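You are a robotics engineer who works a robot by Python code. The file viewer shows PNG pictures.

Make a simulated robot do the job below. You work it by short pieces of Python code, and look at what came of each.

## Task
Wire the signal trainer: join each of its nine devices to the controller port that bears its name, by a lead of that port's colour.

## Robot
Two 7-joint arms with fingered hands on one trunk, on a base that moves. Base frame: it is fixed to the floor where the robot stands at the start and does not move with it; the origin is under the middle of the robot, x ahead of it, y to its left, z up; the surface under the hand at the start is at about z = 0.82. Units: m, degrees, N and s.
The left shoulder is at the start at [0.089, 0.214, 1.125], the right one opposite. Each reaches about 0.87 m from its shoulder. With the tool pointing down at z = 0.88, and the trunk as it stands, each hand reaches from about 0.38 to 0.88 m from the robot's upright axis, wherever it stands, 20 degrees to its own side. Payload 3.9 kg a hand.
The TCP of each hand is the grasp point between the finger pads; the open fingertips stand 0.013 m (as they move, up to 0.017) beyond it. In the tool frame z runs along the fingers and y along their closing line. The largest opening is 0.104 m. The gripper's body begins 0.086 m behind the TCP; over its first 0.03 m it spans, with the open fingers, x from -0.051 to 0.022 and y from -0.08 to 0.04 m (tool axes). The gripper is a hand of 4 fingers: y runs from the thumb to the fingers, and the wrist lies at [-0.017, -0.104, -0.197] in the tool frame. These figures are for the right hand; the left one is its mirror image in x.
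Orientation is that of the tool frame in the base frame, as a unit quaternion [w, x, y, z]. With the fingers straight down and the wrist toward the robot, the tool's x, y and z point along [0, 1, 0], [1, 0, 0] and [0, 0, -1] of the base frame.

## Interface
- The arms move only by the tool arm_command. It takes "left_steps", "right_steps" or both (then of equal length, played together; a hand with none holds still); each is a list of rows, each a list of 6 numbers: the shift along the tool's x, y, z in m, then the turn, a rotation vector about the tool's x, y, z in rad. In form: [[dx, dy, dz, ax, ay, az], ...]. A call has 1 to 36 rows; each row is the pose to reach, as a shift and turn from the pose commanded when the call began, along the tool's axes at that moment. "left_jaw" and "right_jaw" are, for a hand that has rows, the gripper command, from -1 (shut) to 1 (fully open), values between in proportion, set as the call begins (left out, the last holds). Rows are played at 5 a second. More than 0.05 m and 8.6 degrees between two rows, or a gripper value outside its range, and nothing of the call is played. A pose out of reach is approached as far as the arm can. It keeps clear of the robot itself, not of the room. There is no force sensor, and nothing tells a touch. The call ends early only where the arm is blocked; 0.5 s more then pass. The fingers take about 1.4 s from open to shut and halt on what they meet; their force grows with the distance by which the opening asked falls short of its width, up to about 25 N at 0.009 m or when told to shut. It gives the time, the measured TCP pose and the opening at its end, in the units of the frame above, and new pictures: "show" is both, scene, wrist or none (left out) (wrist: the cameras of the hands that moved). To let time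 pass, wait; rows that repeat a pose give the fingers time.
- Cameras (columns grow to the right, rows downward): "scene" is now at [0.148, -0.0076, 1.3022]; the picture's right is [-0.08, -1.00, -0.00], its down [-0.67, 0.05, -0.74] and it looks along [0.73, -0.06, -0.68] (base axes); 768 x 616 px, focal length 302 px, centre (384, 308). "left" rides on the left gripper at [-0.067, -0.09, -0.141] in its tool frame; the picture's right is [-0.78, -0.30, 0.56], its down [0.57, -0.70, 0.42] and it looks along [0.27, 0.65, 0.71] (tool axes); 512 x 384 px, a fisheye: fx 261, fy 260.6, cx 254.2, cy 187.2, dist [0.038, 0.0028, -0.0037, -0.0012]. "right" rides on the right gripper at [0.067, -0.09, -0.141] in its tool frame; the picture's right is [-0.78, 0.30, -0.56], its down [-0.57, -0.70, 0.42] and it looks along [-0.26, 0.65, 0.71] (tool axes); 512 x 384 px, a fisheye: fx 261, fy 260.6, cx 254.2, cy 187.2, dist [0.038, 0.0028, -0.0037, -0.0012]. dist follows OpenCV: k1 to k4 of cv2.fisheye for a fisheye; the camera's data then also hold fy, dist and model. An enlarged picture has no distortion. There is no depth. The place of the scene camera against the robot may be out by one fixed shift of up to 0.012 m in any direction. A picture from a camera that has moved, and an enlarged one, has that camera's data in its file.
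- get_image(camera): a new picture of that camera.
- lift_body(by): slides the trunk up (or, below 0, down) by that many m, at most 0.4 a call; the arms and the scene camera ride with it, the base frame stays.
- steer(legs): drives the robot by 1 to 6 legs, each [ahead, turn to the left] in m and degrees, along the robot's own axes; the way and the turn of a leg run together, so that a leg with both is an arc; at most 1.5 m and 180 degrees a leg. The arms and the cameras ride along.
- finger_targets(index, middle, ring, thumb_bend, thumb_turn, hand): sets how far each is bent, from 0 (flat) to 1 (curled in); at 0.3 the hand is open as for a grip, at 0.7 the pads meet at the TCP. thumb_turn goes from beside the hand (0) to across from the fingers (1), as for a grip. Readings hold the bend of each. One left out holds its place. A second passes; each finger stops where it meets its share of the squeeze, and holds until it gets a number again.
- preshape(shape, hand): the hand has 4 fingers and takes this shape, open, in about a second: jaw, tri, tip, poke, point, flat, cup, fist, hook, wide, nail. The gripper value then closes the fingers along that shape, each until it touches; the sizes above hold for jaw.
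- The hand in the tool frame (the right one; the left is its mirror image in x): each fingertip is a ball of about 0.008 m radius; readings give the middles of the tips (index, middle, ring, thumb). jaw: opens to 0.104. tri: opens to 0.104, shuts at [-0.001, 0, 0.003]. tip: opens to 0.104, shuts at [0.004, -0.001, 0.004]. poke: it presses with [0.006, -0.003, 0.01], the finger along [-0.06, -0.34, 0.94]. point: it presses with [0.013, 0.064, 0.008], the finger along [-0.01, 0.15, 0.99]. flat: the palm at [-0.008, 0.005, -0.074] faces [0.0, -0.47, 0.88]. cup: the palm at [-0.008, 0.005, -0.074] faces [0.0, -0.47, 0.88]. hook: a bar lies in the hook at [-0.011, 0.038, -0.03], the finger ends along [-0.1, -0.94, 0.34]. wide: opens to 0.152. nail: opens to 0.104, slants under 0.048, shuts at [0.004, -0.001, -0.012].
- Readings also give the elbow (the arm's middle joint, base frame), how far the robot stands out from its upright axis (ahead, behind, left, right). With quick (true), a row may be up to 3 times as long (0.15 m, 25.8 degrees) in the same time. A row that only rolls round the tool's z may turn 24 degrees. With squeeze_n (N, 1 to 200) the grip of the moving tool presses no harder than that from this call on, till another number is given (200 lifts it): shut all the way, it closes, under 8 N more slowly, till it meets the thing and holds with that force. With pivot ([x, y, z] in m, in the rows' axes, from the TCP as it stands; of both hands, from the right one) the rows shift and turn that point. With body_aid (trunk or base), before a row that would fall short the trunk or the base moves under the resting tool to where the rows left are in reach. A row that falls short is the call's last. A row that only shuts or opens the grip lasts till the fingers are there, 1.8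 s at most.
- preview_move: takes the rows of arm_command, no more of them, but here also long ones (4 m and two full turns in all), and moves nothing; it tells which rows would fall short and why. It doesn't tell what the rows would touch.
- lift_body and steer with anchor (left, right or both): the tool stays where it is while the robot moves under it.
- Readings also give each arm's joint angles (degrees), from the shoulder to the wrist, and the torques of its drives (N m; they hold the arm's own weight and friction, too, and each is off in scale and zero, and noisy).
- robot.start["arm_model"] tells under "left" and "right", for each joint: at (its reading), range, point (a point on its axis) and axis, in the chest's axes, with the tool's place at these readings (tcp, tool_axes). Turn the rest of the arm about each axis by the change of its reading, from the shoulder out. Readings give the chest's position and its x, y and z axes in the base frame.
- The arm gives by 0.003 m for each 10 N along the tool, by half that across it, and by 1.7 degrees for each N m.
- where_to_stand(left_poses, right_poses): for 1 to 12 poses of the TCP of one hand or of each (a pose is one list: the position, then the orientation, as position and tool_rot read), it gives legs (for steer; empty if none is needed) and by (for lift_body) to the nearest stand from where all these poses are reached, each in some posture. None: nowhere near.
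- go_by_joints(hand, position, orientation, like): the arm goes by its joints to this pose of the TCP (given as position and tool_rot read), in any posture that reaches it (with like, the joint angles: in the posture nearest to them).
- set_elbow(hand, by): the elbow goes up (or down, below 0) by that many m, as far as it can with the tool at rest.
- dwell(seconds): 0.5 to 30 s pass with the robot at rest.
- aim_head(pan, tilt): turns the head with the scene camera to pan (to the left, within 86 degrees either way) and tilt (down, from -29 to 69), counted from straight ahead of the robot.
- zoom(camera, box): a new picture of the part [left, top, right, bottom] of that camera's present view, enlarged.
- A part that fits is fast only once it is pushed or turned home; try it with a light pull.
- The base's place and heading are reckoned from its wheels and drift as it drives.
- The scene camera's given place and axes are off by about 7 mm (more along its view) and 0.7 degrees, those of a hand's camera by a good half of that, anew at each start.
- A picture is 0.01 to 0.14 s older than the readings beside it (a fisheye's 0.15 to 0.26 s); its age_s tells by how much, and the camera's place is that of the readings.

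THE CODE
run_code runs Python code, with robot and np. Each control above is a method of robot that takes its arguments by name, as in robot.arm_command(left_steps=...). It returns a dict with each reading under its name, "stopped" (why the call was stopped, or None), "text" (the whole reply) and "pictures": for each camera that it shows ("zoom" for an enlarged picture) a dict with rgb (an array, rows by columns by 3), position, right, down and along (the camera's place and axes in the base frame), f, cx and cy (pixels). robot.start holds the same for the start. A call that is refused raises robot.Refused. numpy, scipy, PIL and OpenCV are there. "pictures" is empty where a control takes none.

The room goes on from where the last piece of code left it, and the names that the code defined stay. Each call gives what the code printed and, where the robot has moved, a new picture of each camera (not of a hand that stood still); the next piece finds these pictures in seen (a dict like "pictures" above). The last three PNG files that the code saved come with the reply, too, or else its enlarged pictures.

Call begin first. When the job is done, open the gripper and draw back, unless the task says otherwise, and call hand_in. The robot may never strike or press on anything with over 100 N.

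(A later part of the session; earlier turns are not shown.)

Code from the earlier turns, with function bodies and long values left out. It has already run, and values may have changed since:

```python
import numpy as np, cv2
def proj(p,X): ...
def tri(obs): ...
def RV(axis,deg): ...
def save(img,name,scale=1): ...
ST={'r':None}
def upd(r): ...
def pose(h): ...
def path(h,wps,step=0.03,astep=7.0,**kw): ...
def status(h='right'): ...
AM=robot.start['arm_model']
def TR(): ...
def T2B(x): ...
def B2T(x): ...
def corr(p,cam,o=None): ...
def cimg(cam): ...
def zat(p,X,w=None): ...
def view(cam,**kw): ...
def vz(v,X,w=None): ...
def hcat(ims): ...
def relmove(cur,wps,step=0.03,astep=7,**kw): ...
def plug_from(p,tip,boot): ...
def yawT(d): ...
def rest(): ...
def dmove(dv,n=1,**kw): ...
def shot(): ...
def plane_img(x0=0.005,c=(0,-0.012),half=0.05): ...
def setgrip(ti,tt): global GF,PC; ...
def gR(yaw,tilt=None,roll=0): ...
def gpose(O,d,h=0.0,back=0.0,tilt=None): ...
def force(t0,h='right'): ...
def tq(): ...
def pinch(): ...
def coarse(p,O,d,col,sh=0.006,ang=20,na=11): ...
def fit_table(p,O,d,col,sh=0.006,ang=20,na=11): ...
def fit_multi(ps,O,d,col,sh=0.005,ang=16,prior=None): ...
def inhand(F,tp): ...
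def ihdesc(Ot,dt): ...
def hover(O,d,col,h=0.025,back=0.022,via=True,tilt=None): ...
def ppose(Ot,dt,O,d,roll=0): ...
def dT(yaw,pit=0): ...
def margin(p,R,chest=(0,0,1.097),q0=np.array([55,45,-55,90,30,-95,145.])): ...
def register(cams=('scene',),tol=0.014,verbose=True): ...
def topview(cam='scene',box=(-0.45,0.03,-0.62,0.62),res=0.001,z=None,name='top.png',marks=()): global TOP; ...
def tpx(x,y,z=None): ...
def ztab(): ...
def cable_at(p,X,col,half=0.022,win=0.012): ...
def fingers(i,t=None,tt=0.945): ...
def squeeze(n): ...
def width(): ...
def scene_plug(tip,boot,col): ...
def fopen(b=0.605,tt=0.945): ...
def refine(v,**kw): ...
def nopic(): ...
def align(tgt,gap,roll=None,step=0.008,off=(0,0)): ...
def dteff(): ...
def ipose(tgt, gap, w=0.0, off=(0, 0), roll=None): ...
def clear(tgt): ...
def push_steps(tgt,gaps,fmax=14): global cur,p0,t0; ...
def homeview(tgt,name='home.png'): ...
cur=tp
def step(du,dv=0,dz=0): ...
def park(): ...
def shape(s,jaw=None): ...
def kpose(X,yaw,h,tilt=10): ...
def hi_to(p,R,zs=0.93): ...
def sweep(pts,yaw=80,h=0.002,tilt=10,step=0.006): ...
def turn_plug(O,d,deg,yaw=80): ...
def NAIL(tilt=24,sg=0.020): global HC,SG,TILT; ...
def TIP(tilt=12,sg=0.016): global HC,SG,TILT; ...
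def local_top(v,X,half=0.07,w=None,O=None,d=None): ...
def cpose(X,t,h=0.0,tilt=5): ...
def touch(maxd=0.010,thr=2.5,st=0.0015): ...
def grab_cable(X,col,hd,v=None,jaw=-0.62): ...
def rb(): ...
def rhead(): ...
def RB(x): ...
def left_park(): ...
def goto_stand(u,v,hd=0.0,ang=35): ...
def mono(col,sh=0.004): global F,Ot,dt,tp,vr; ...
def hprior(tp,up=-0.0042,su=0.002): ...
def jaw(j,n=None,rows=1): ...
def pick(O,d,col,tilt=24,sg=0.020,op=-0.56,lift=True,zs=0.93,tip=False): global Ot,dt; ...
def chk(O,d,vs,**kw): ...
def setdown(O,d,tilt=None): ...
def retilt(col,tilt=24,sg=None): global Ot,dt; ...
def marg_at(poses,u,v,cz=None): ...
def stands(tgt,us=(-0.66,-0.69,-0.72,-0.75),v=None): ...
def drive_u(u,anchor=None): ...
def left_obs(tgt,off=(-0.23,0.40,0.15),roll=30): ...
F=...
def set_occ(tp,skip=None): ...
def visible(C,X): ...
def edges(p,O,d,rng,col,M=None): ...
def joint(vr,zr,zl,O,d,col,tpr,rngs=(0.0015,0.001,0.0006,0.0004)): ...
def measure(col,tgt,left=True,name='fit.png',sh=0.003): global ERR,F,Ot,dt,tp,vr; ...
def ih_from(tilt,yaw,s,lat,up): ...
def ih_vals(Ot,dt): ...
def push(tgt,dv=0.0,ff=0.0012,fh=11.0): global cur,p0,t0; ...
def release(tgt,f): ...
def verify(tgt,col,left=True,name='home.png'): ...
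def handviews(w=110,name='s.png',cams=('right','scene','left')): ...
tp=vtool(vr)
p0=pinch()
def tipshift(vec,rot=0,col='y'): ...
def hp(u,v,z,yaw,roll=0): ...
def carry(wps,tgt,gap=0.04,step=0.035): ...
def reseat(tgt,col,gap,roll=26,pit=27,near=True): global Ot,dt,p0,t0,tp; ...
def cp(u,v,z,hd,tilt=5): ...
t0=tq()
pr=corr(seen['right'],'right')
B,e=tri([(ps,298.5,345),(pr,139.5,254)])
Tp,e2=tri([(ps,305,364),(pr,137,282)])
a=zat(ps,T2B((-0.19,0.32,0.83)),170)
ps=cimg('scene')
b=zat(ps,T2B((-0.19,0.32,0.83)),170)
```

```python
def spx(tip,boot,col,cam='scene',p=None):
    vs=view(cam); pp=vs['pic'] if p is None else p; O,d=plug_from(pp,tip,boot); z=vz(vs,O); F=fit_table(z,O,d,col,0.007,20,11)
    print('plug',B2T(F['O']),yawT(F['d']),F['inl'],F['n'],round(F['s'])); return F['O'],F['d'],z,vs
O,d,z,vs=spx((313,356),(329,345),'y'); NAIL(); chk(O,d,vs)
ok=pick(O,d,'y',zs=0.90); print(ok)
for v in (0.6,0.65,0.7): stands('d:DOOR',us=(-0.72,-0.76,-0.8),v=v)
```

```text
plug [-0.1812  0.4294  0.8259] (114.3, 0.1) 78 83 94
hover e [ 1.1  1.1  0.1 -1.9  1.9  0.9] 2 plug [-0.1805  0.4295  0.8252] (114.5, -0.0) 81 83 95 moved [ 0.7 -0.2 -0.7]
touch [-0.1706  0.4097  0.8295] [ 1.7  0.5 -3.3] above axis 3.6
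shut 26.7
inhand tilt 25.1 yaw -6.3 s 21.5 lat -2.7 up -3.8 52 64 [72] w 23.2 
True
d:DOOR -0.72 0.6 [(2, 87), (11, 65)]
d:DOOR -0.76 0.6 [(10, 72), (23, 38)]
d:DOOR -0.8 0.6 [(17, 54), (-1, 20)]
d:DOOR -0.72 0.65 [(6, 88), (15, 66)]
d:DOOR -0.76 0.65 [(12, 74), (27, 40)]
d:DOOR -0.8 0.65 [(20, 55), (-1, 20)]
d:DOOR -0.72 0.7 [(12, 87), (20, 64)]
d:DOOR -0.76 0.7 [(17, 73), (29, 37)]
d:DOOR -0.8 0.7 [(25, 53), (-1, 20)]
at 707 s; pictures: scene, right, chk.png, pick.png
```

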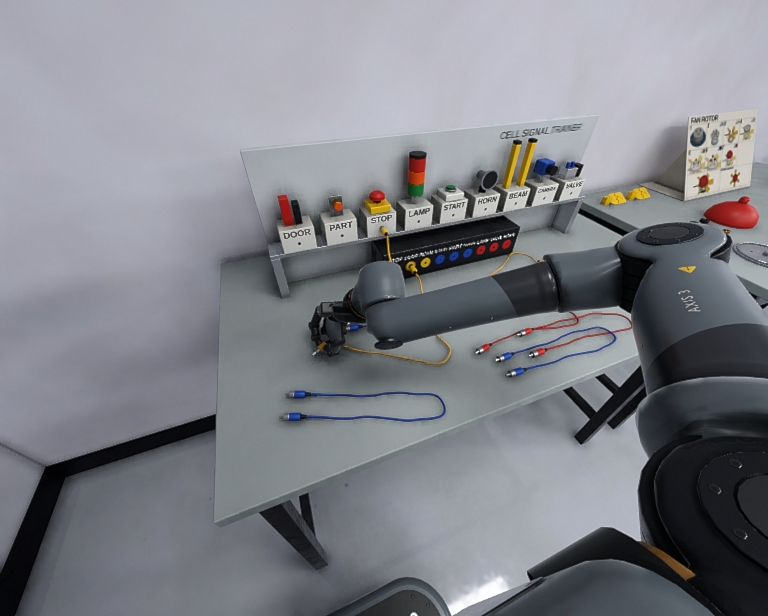

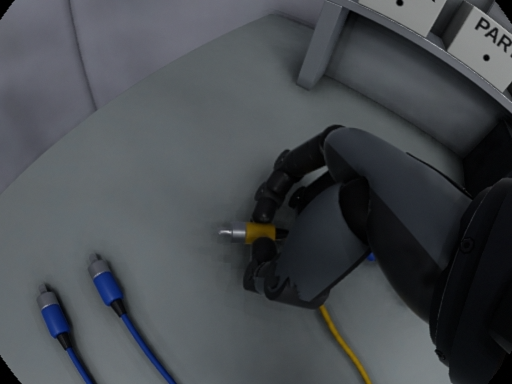

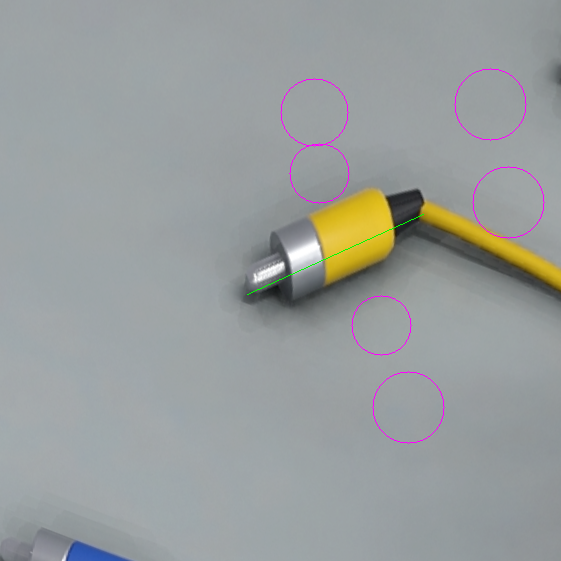

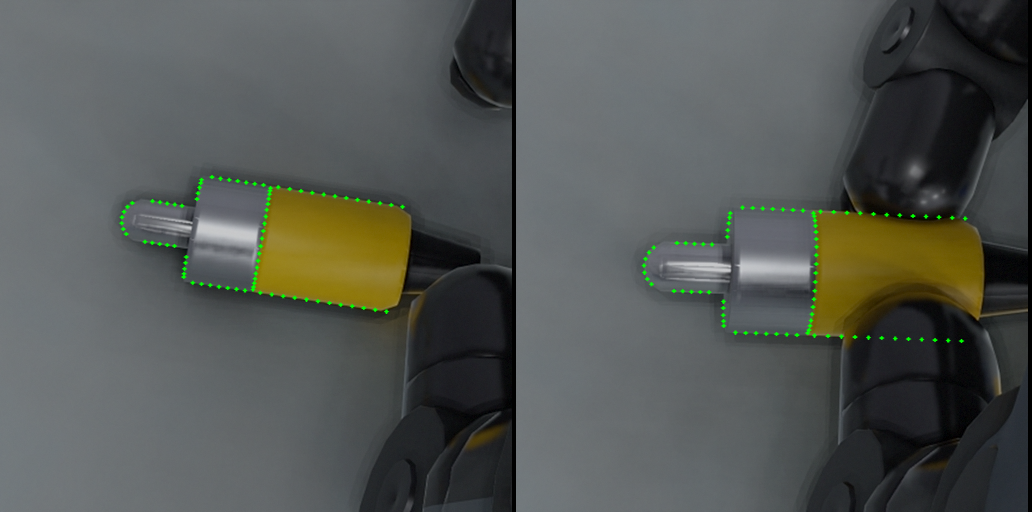

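```python
path('right',[hp(-0.19,0.40,0.95,75)],step=0.02,astep=6)
r=upd(robot.aim_head(pan=70,tilt=60)); p1=corr(r['pictures']['scene'],'scene'); im=p1['rgb'].copy()
for u in np.arange(-1.2,-0.3,0.1):
    for v in (0.7,0.8,0.9):
        for z,c in ((0.0,(255,0,0)),(0.82,(0,200,0))):
            X=T2B((u,v,z))
            if (X-p1['position'])@p1['along']>0.05:
                q=proj(p1,X); cv2.circle(im,(int(q[0]),int(q[1])),2,c,-1)
save(im,'a.png',1.4); upd(robot.aim_head(pan=-22,tilt=42))
for roll in (0,10,25,35,45):
    poses=[ipose('d:DOOR',0.04,roll=roll),ipose('d:DOOR',-0.02,1,roll=roll)]
    print(roll,[(u,v,marg_at(poses,u,v)) for u,v in ((-0.74,0.474),(-0.77,0.474),(-0.75,0.55),(-0.75,0.6))])
```

```text
0 [(-0.74, 0.474, [(0, 57), (-1, 20)]), (-0.77, 0.474, [(8, 34), (-1, 20)]), (-0.75, 0.55, [(1, 67), (-1, 20)]), (-0.75, 0.6, [(1, 73), (16, 34)])]
10 [(-0.74, 0.474, [(0, 63), (-1, 20)]), (-0.77, 0.474, [(4, 36), (-1, 20)]), (-0.75, 0.55, [(3, 70), (20, 29)]), (-0.75, 0.6, [(3, 75), (18, 42)])]
25 [(-0.74, 0.474, [(1, 69), (13, 35)]), (-0.77, 0.474, [(6, 56), (-1, 20)]), (-0.75, 0.55, [(4, 74), (17, 42)]), (-0.75, 0.6, [(6, 77), (19, 47)])]
35 [(-0.74, 0.474, [(2, 73), (11, 44)]), (-0.77, 0.474, [(6, 61), (-1, 20)]), (-0.75, 0.55, [(7, 75), (18, 46)]), (-0.75, 0.6, [(8, 78), (21, 48)])]
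45 [(-0.74, 0.474, [(0, 77), (12, 49)]), (-0.77, 0.474, [(6, 65), (-1, 20)]), (-0.75, 0.55, [(7, 77), (19, 48)]), (-0.75, 0.6, [(12, 77), (24, 48)])]
at 713 s; pictures: scene, right, a.png
```

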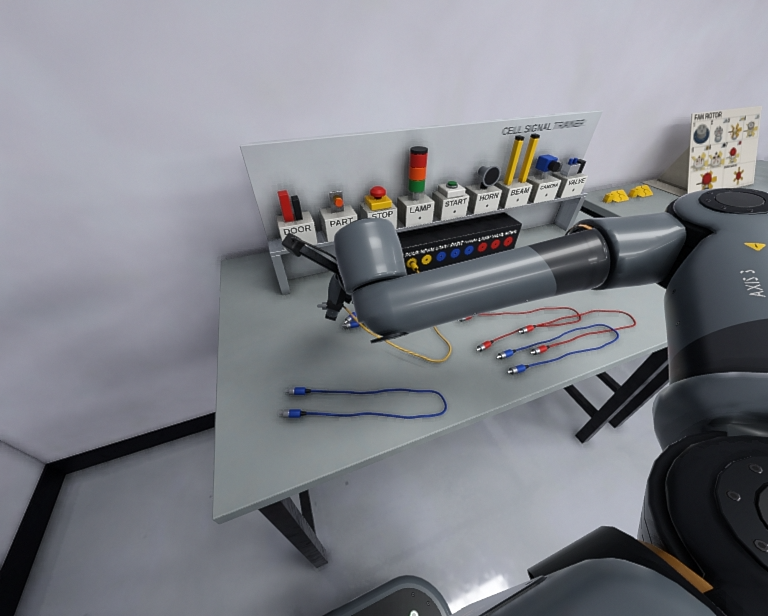

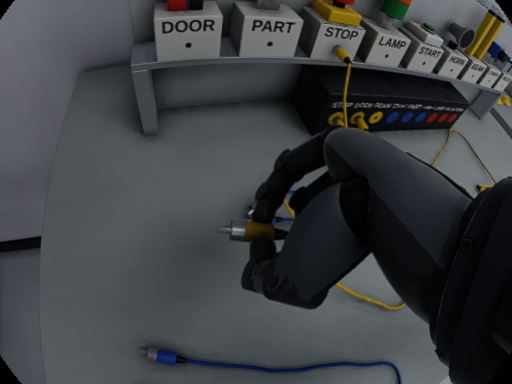

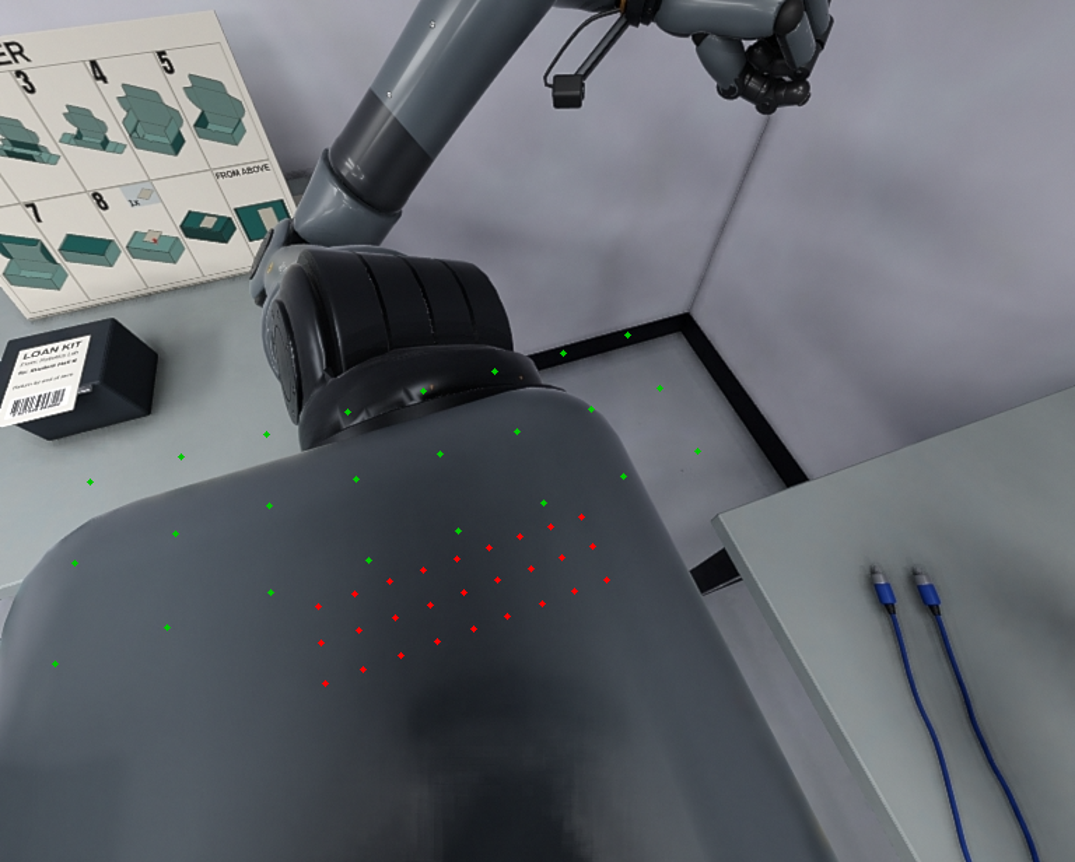

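```python
print(AM['right']['range'], ST['r']['trunk travel left (down, up)'], B2T(ST['r']['left_elbow']))
def marg2(poses,u,v,hd,cz):
    c=T2B((u,v,0)); C=RV([0,0,1],hd)@TR(); out=[]; q=np.array([55,45,-55,90,45,-90,145.])
    for p,R in poses:
        m,q=margin(C.T@(p-c),C.T@R,chest=(0,0,cz),q0=q); out.append((int(m),int(q[3])))
    return out,q.round()
for roll in (25,40):
  poses=[ipose('d:DOOR',0.025,roll=roll),ipose('d:DOOR',-0.018,1,roll=roll)]
  for cz in (1.115,1.2,1.3):
    for hd,u in ((0,-0.74),(15,-0.78),(25,-0.81)):
        print(roll,cz,hd,u,*marg2(poses,u,0.474-(-0.74-u)*np.tan(np.radians(hd))*0,hd,cz))
```

```text
[[-66.0, 170.0], [-23.0, 147.0], [-147.0, 147.0], [2.0, 144.0], [-164.0, 164.0], [-115.0, 115.0], [-172.0, 172.0]] [-0.567, 0.373] [-0.7631  0.9466  0.986 ]
25 1.115 0 -0.74 [(5, 62), (12, 38)] [ 94.  18. -79.  38.  82. -91. 159.]
25 1.115 15 -0.78 [(0, 73), (7, 54)] [ 93.  44. -90.  55.  92. -87. 164.]
25 1.115 25 -0.81 [(1, 76), (8, 58)] [ 87.  58. -87.  58.  90. -88. 164.]
25 1.2 0 -0.74 [(9, 51), (17, 30)] [ 80.   8. -52.  31.  50. -91. 155.]
25 1.2 15 -0.78 [(5, 60), (18, 34)] [ 68.   6.  16.  34. -16. -97. 137.]
25 1.2 25 -0.81 [(5, 61), (19, 36)] [ 66.  13.  33.  36. -29. -96. 131.]
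25 1.3 0 -0.74 [(20, 43), (-1, 20)] [ 82.   4. -95.  21.  89. -72. 157.]
25 1.3 15 -0.78 [(18, 51), (23, 25)] [ 63.  13. -16.  26.  14. -84. 147.]
25 1.3 25 -0.81 [(17, 56), (24, 26)] [ 60.  17.  16.  27. -11. -84. 139.]
40 1.115 0 -0.74 [(4, 69), (11, 49)] [ 90.  28. -73.  49.  90. -85. 161.]
40 1.115 15 -0.78 [(2, 77), (8, 60)] [ 86.  52. -79.  60.  95. -82. 163.]
40 1.115 25 -0.81 [(2, 79), (10, 62)] [ 81.  65. -75.  62.  95. -82. 161.]
40 1.2 0 -0.74 [(11, 62), (21, 38)] [ 70.   5. -16.  38.  27. -93. 147.]
40 1.2 15 -0.78 [(7, 68), (16, 44)] [ 64.   8.  20.  44.  -4. -98. 135.]
40 1.2 25 -0.81 [(10, 75), (18, 56)] [ 52.  39. -16.  56.  43. -97. 151.]
40 1.3 0 -0.74 [(19, 54), (20, 28)] [ 73.  11. -59.  28.  66. -73. 151.]
40 1.3 15 -0.78 [(20, 57), (30, 32)] [ 61.   7.  21.  32.  -5. -84. 135.]
40 1.3 25 -0.81 [(20, 64), (28, 38)] [ 53.  20.  15.  38.   8. -86. 136.]
at 713 s; pictures: none, as the robot has not moved
```

```python
upd(robot.lift_body(by=0.11,anchor='right')); drive_u(-0.725,anchor='right'); upd(robot.aim_head(pan=-10,tilt=42)); register()
tgt='d:DOOR'; ROLL=35
carry([hp(-0.14,0.39,0.985,30,25)],tgt)
left_obs(tgt); rest(); measure('y',tgt); status()
```

```text
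reg [15] [-0.   0.   0.1] cost 0.1 robot [-0.7228  0.4741] 0.3
reg [15] [0.7 0.7 0.1] cost 0.1 robot [-0.7231  0.4733] 0.3
w 23.6
tilt 22.1 yaw -4.5 s 21.7 lat -2.6 up -4.2 | R (57, 66) L (59, 62) lm 0 2 e [-0.9  0.7 -1.1] k 0.1% | tip [-40.69   0.44   0.96] dir (-3.3, 1.7)
right p [0.9273, 0.1558, 0.9561] q [-0.28, 0.867, -0.362, 0.195] w 0.0062 J [55.6, 24.5, -42.3, 78.0, 47.6, -99.7, 169.2] elbow [0.5379, 0.051, 1.1019] chest [0.2861, 0.4115, 1.225]
at 726 s; pictures: scene, right, left, fit.png
```

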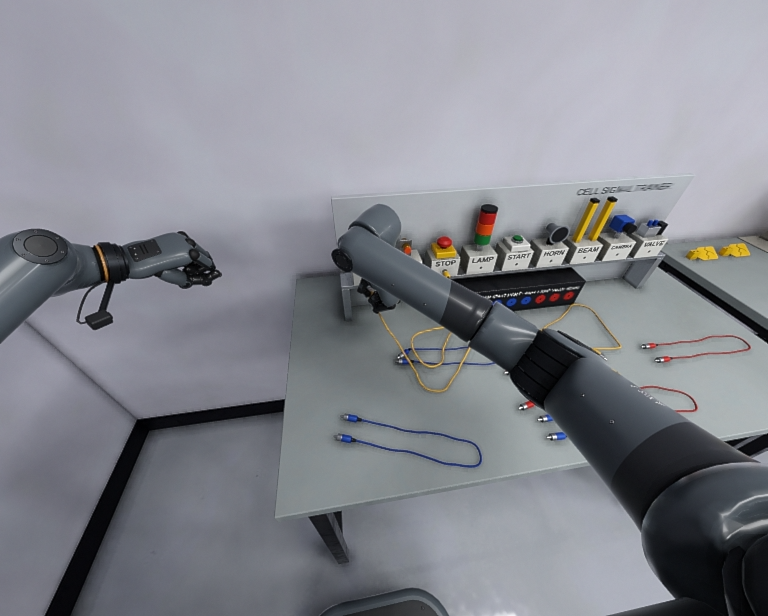

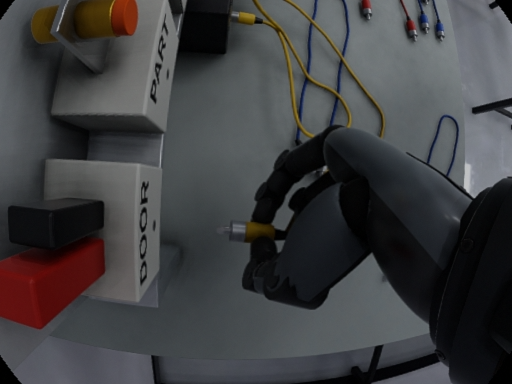

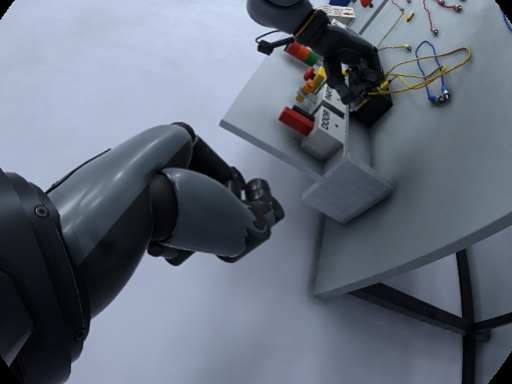

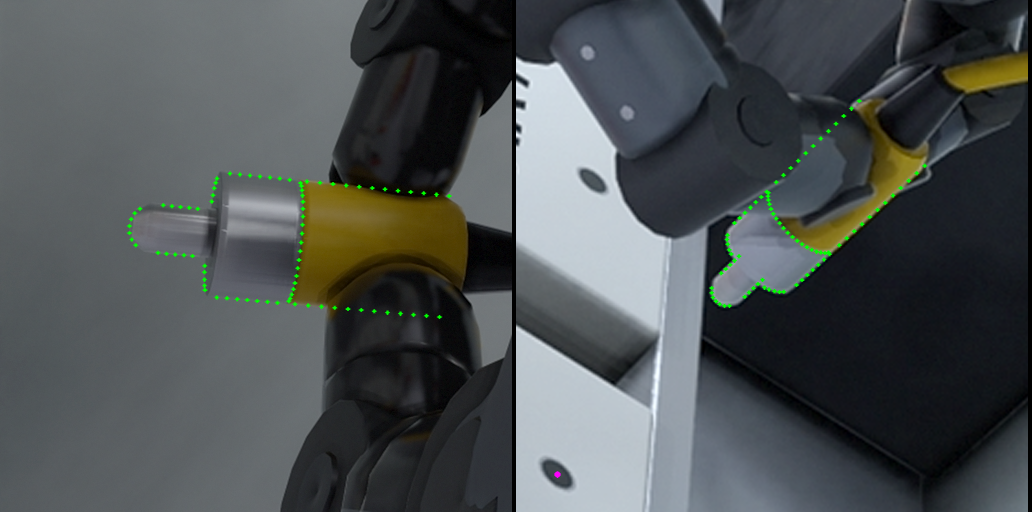

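```python
def push(tgt,dv=0.0,ff=0.0014,fz=0.0017,fh=12.0):
    global cur,t0,p0
    cur=tp; rest(); t0=tq(); p0=pinch(); log=[]; home=False
    for g in [0.5,-1.5,-3.5,-5.5,-7.5,-9.5,-11.5,-13.5,-15.5,-17,-18.3,-19.6,-20.9,-22]:
        w=float(np.clip(-g/6,0,1)); k=float(np.clip((-g-2.5)/7,0,1)); nx=ipose(tgt,g/1000,w,off=(dv+ff*k,fz*k)); r=relmove(cur,[nx],step=0.004); cur=nx
        f=TR().T@force(t0); m=(pinch()-p0)*1000; log.append('%.1f:%.1f(%.0f,%.0f,%.0f)'%(g,f[0],*m))
        if r['stopped']: break
        if f[0]>fh-1.5 and g>-8: print('EARLY FORCE'); break
        if f[0]>fh: home=True; break
    print(' '.join(log)); print('F',f.round(1)); return home,f
def finish(tgt,col,f):
    for it in range(3):
        rest()
        if not measure(col,tgt): return False,f
        if ERR[0]>8.2:
            for k in range(2):
                if f[0]>13.3: break
                f=step(1.1,0,0.1)
            return True,f
        if ERR[0]<2: return False,f
        y,pt=yawT(F['d']); step(-3); step(0,float(np.clip(np.tan(np.radians(y))*24,-1.5,1.5)),float(np.clip(np.tan(np.radians(pt-1))*24,-2,2.2)))
        for k in range(8):
            f=step(1.5,0.1,0.15)
            if f[0]>13: break
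    return False,f
def insert(tgt,col):
    home,f=push(tgt)
    if home or f[0]>8: home,f=finish(tgt,col,f) if home else (False,f)
    if home: release(tgt,f); verify(tgt,col)
    else: print('NOT HOME'); homeview(tgt)
    return home
relmove(tp,[ipose(tgt,0.003)],step=0.008,astep=3); rest(); measure('y',tgt,near=True); status()
```

```text
tilt 21.9 yaw -1.0 s 22.1 lat -2.5 up -4.2 | R (58, 62) L (50, 58) lm 0 9 e [ 0.7 -0.6 -0.7] k 0.2% | tip [-2.93 -3.84 -1.6 ] dir (-3.1, -1.7)
right p [0.9625, 0.1431, 0.9549] q [-0.281, 0.879, -0.343, 0.175] w 0.0066 J [62.8, 20.8, -43.3, 62.0, 50.1, -95.6, 159.7] elbow [0.5609, 0.0722, 1.128] chest [0.2857, 0.4111, 1.2257]
at 728 s; pictures: scene, right, fit.png
```

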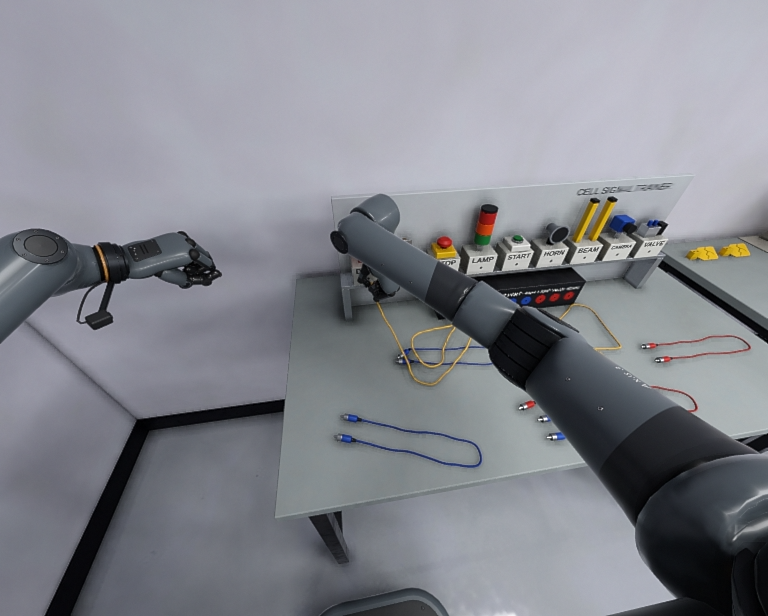

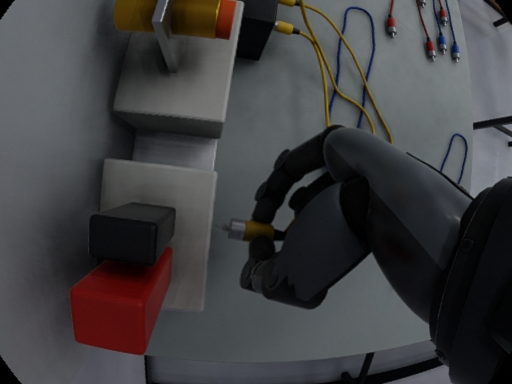

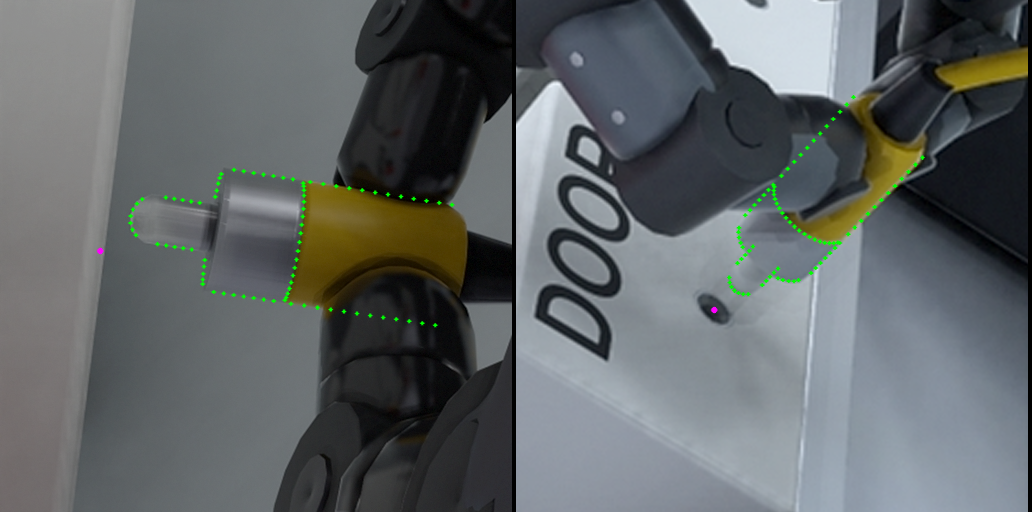

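```python
def fine(tgt,col,n=3,tol=0.9):
    for k in range(n):
        relmove(tp,[ipose(tgt,0.003)],step=0.008,astep=3); rest()
        if not measure(col,tgt,near=True): return False
        y,pt=yawT(F['d'])
        if np.hypot(ERR[1],ERR[2])<tol and abs(y)<2: return True
    return False
print(fine(tgt,'y'))
```

```text
tilt 21.8 yaw -1.1 s 22.1 lat -2.5 up -4.1 | R (55, 60) L (49, 60) lm 0 9 e [ 0.7 -0.8 -1. ] k 0.1% | tip [-2.88 -0.15  0.66] dir (-0.1, 0.0)
True
at 729 s; pictures: scene, right, fit.png
```

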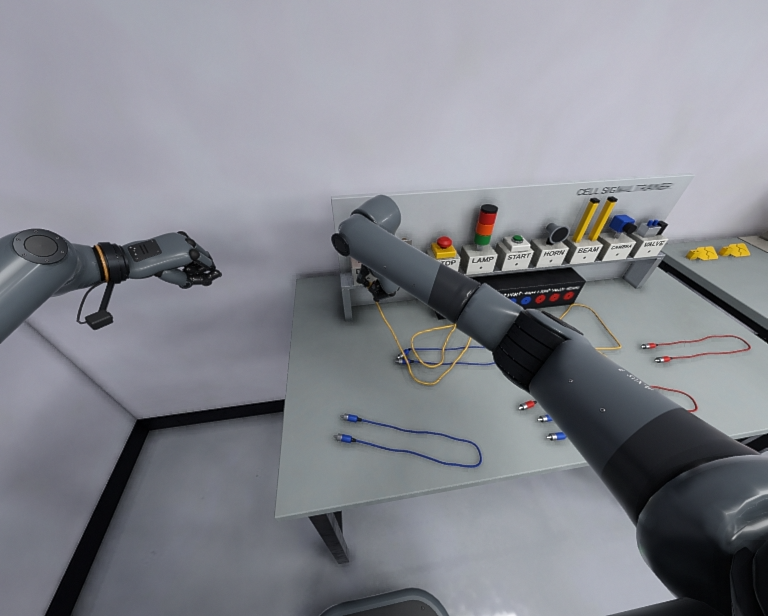

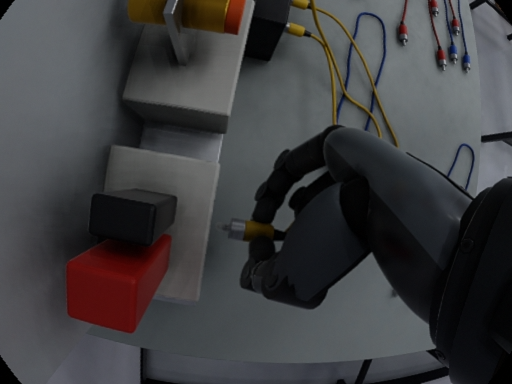

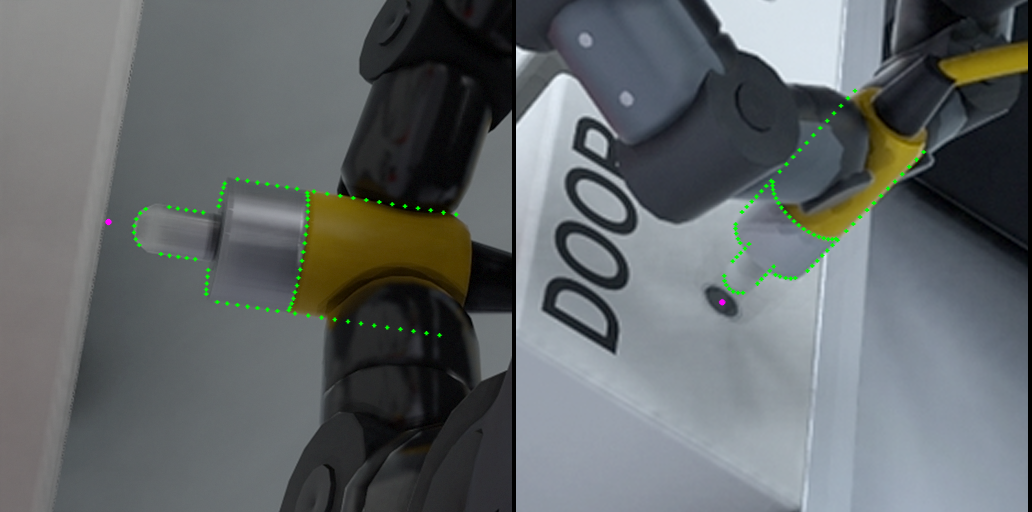

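```python
insert(tgt,'y'); status()
```

```text
0.5:0.6(3,-0,-0) -1.5:-1.3(4,0,-1) -3.5:0.9(6,-0,0) -5.5:2.9(8,-0,1) -7.5:4.4(9,-0,-0) -9.5:6.3(11,-0,-0) -11.5:8.3(10,0,1) -13.5:6.9(14,0,-0) -15.5:7.2(14,-1,-1) -17.0:8.8(14,-1,-1) -18.3:10.3(15,-0,-0) -19.6:12.3(15,-0,-0)
F [12.3  1.1  4.1]
LOST? 29 [49]
NOT HOME
right p [0.9772, 0.1408, 0.9551] q [-0.291, 0.885, -0.317, 0.179] w 0.0057 J [65.6, 18.9, -43.9, 55.1, 50.2, -91.5, 154.4] elbow [0.5701, 0.0867, 1.1357] chest [0.2822, 0.4122, 1.2264]
at 737 s; pictures: scene, right, fit.png, home.png
```

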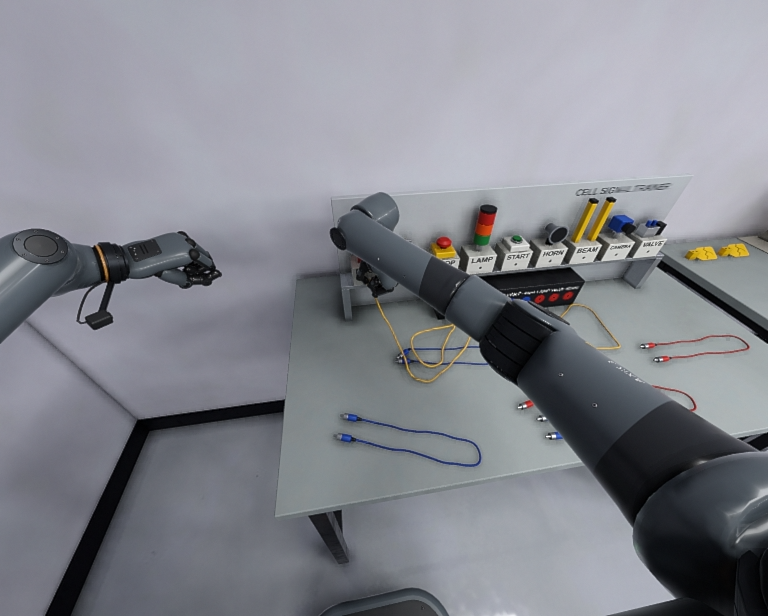

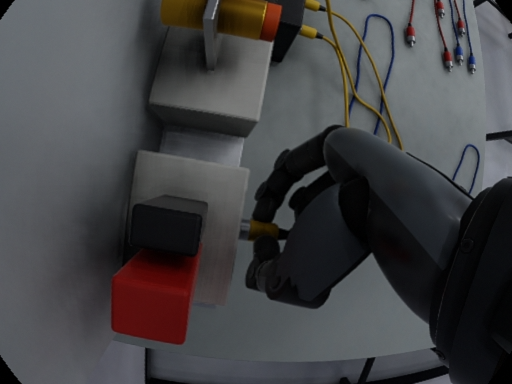

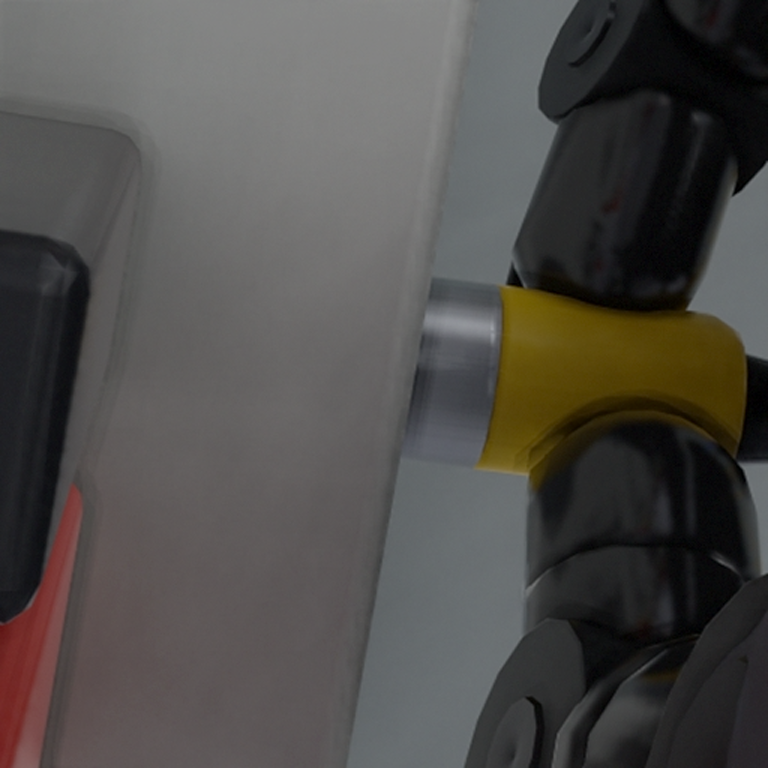

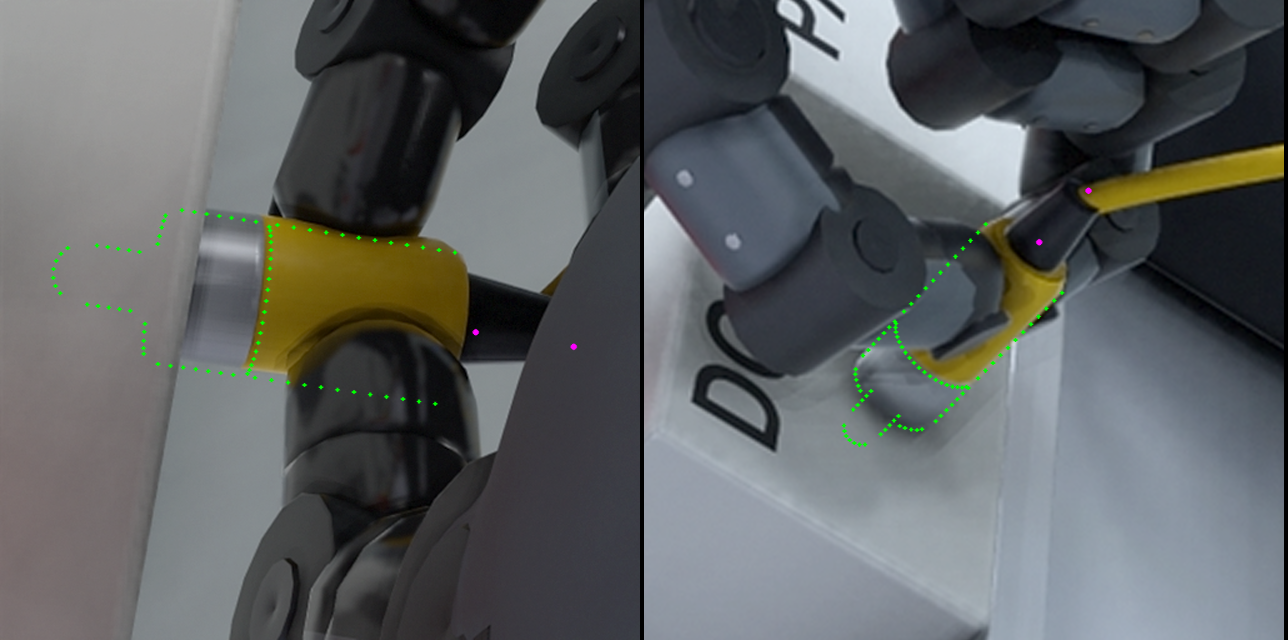

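```python
src=open('lib15.py').read().replace("F0['inl']<30 or F0['s'][0]<35","F0['inl']<MINL or F0['s'][0]<35"); MINL=20; exec(src)
f=step(1.0); release(tgt,f); verify(tgt,'y')
```

```text
(1.0, 0, 0) [17.6 -0.4 -0. ] F [10.6  1.2  3.6] w 23.7 q [-0.291, 0.884, -0.317, 0.18] 
eased [2.8 1.5 3.5]
VERIFY d:DOOR [ 0.51 -0.39 -0.19] (-0.1, -0.0) 102 107
at 743 s; pictures: scene, right, home.png
```

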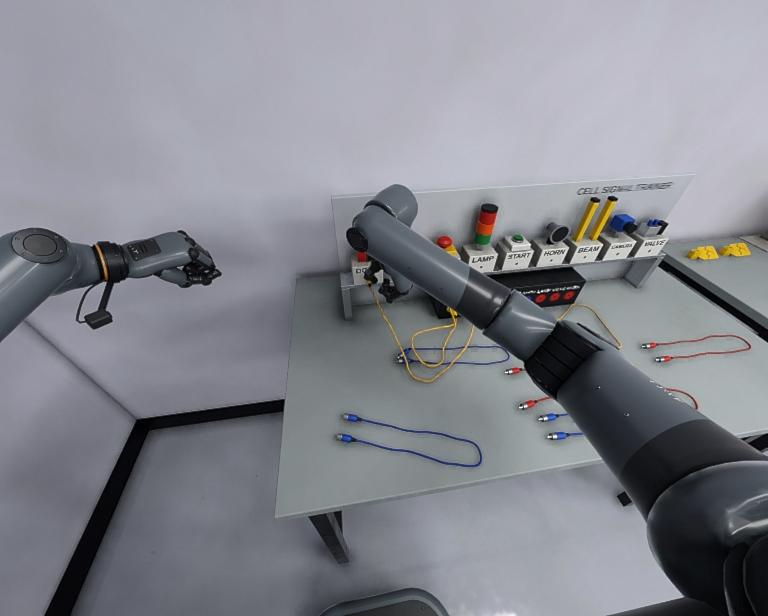

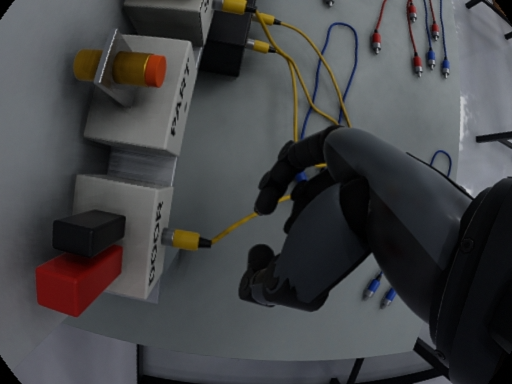

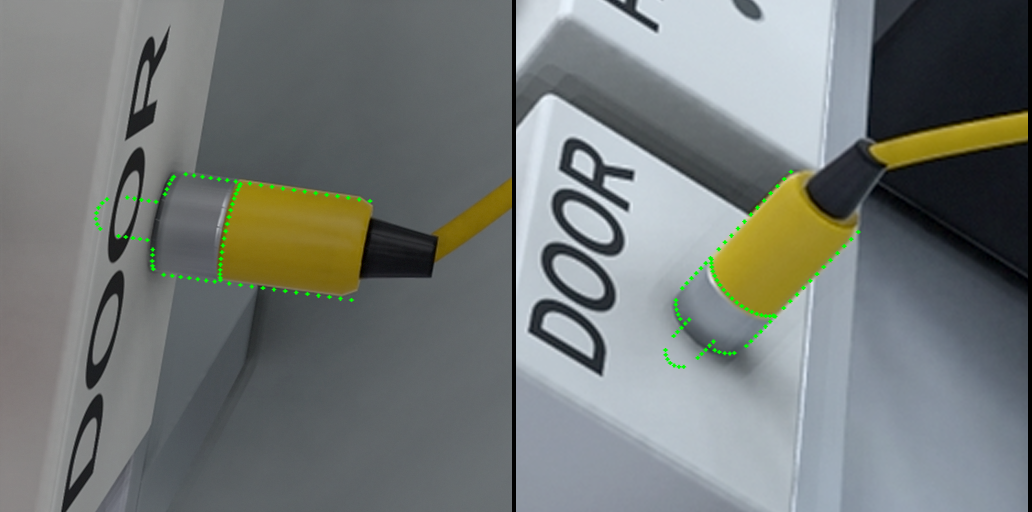

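```python
p,R=pose('right'); path('right',[(p-dT(0)*0.05+[0,0,0.05],RV([0,0,1],20)@R)],step=0.02); left_park(); park(); upd(robot.lift_body(by=-0.11)); ROLL=25
upd(robot.aim_head(pan=-22,tilt=42)); rest(); register(); topview(); status()
```

```text
reg [14] [-1.  -0.6  0.1] cost 0.1 robot [-0.7223  0.4742] 0.3
right p [0.5927, -0.2188, 0.9669] q [-0.104, 0.926, 0.326, 0.16] w 0.0232 J [-22.9, 67.3, 38.1, 117.0, 70.2, -74.9, 49.1] elbow [0.1682, -0.0704, 1.0245] chest [0.2864, 0.4126, 1.1129]
at 754 s; pictures: scene, right, left, top.png
```

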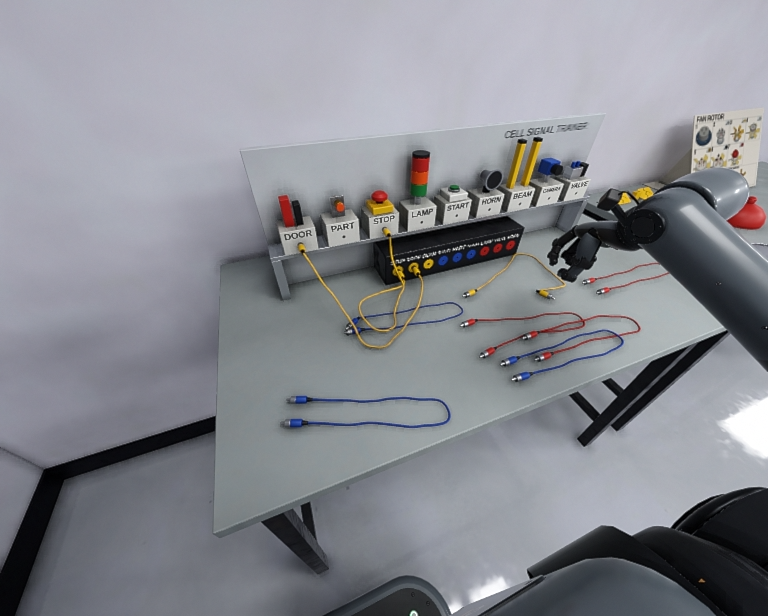

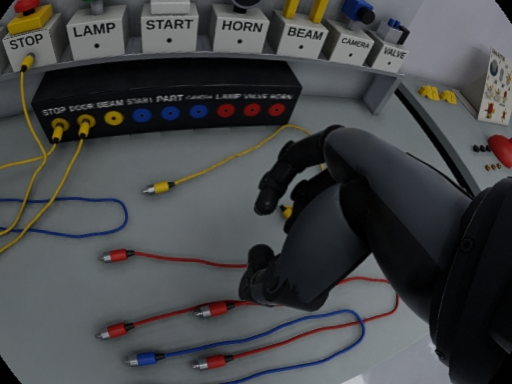

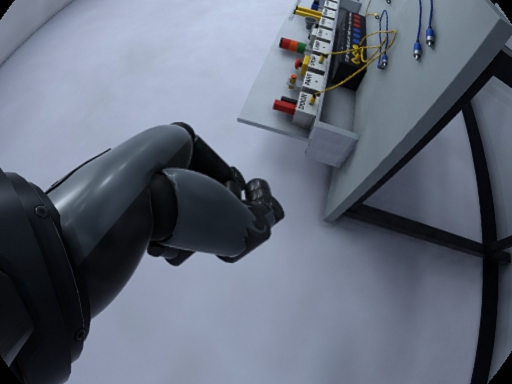

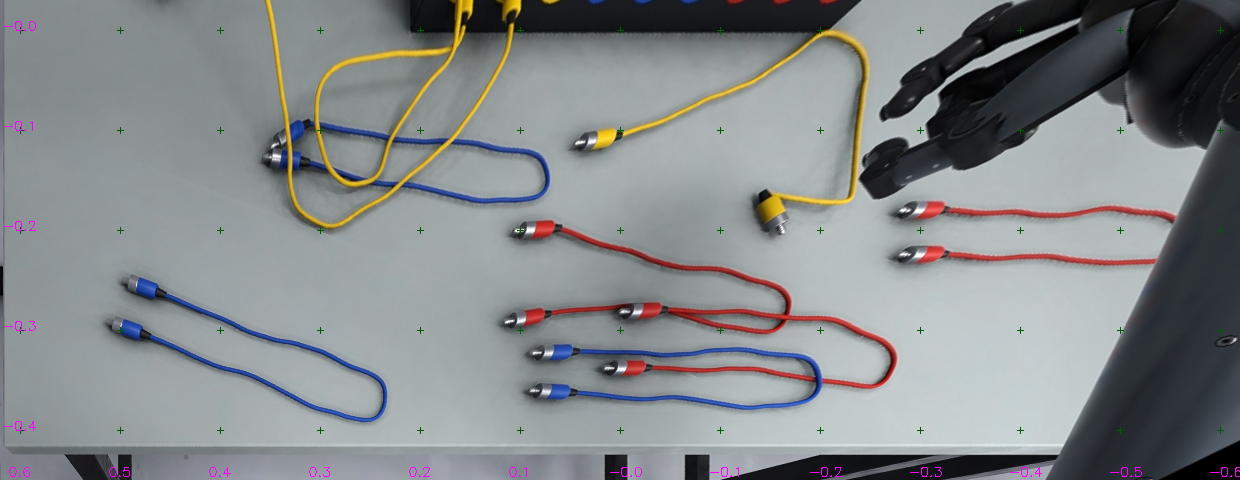

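```python
O,d,z,vs=scene_plug((572,145),(622,135),'y'); NAIL(); chk(O,d,vs)
upd(robot.set_elbow(hand='right',by=0.15)); status()
ok=pick(O,d,'y'); print(ok); status(); stands('p:BEAM',us=(-0.70,-0.72,-0.74))
```

```text
scene plug [-0.1143  0.039   0.826 ] (112.2, 14.8) 63 80 91
right p [0.5928, -0.2189, 0.967] q [-0.105, 0.926, 0.327, 0.159] w 0.0232 J [-64.8, 87.7, 59.6, 115.4, 86.3, -49.3, 54.3] elbow [0.1459, -0.0684, 1.1668] chest [0.2865, 0.4125, 1.1125]
hover e [ 0.6  1.4  0.  -1.7  0.8 -0.1] 2 plug [-0.1146  0.0402  0.8258] (99.7, 0.1) 68 72 83 moved [ 0.1  1.2 -0.2]
touch [-0.1107  0.0209  0.8298] [ 2.4 -0.9 -4.9] above axis 3.9
shut 25.9
inhand tilt 28.5 yaw -9.5 s 18.5 lat -0.6 up -9.4 43 69 [66] w 23.7 
True
right p [0.7469, -0.1916, 0.8295] q [-0.155, 0.807, 0.553, 0.138] w 0.007 J [18.0, 66.9, -11.1, 83.8, 83.9, -59.7, 13.5] elbow [0.3154, -0.0923, 1.0128] chest [0.2856, 0.4116, 1.1132]
p:BEAM -0.7 0.47 [(12, 96), (18, 78)]
p:BEAM -0.72 0.47 [(14, 91), (21, 71)]
p:BEAM -0.74 0.47 [(16, 85), (24, 62)]
at 769 s; pictures: scene, right, chk.png, pick.png
```

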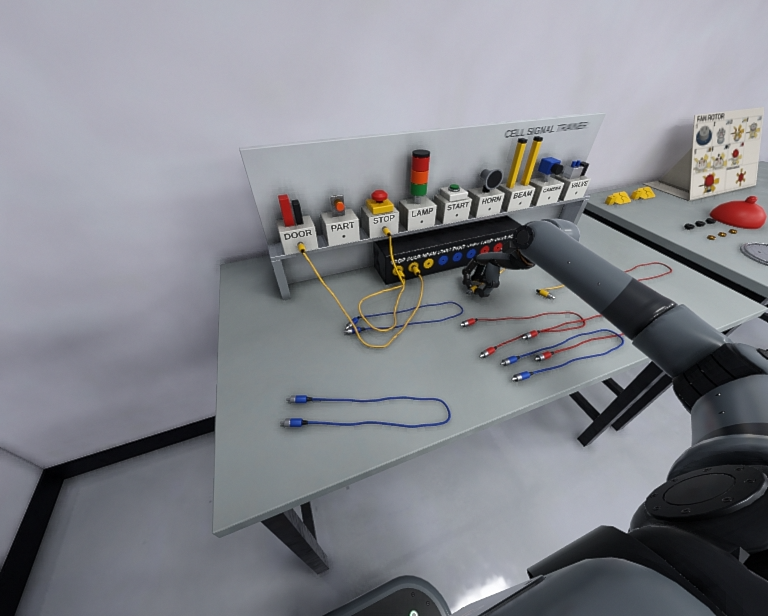

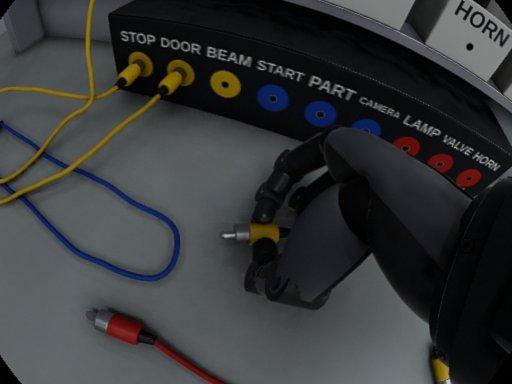

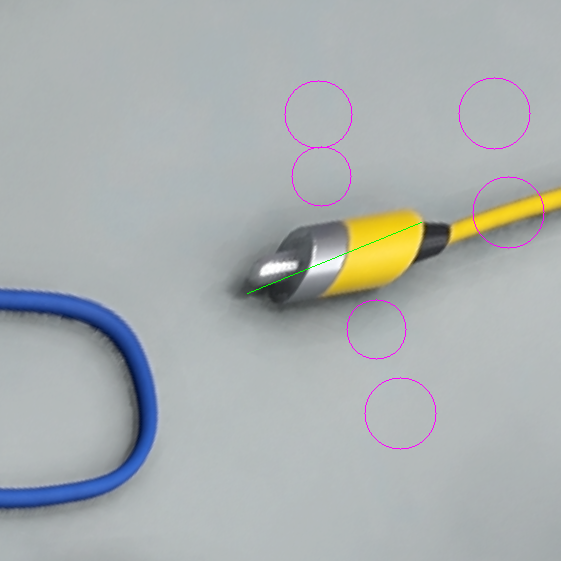

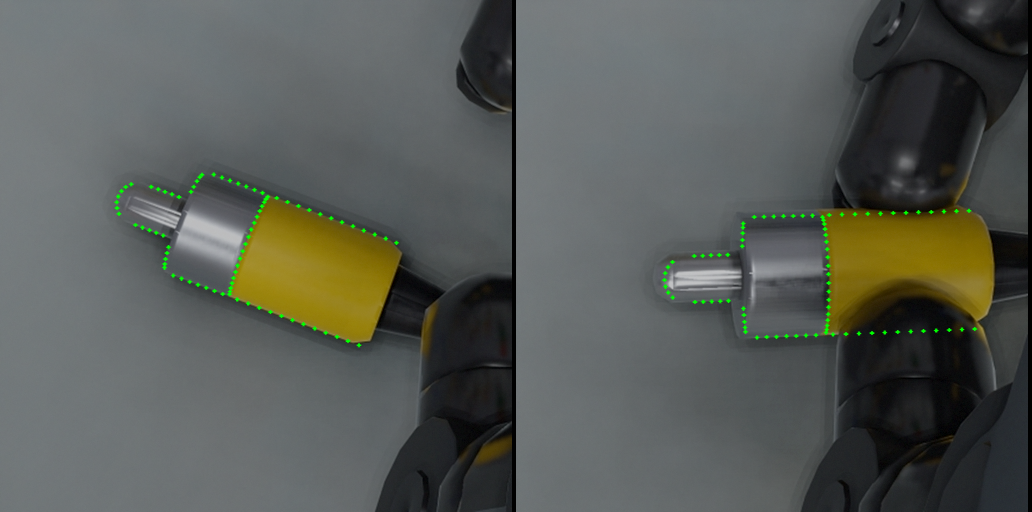

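```python
Ot,dt=ih_from(25,-8,19,-2.5,-3.8); ok,b=mono('y')
tgt='p:BEAM'; ROLL=25
carry([hp(-0.14,0.04,0.90,85),hp(-0.13,0.07,0.91,15,20)],tgt)
left_obs(tgt,off=(-0.20,0.40,0.15)); rest(); measure('y',tgt); status()
```

```text
inhand tilt 23.4 yaw -11.8 s 19.5 lat -2.7 up -4.1 58 67 [69] w 23.7 
w 23.7
tilt 21.6 yaw -10.5 s 19.8 lat -3.3 up -3.5 | R (53, 63) L (44, 47) lm 3 3 e [-0.6 -0.5  0.1] k 0.1% | tip [-40.34  -0.63   1.14] dir (-1.8, 1.0)
right p [0.8085, -0.1388, 0.8504] q [-0.186, 0.884, -0.391, 0.177] w 0.0064 J [41.1, 52.3, -29.1, 83.4, 50.2, -102.7, 146.8] elbow [0.4303, -0.0622, 1.0061] chest [0.2863, 0.4113, 1.114]
at 780 s; pictures: scene, right, left, fit.png
```

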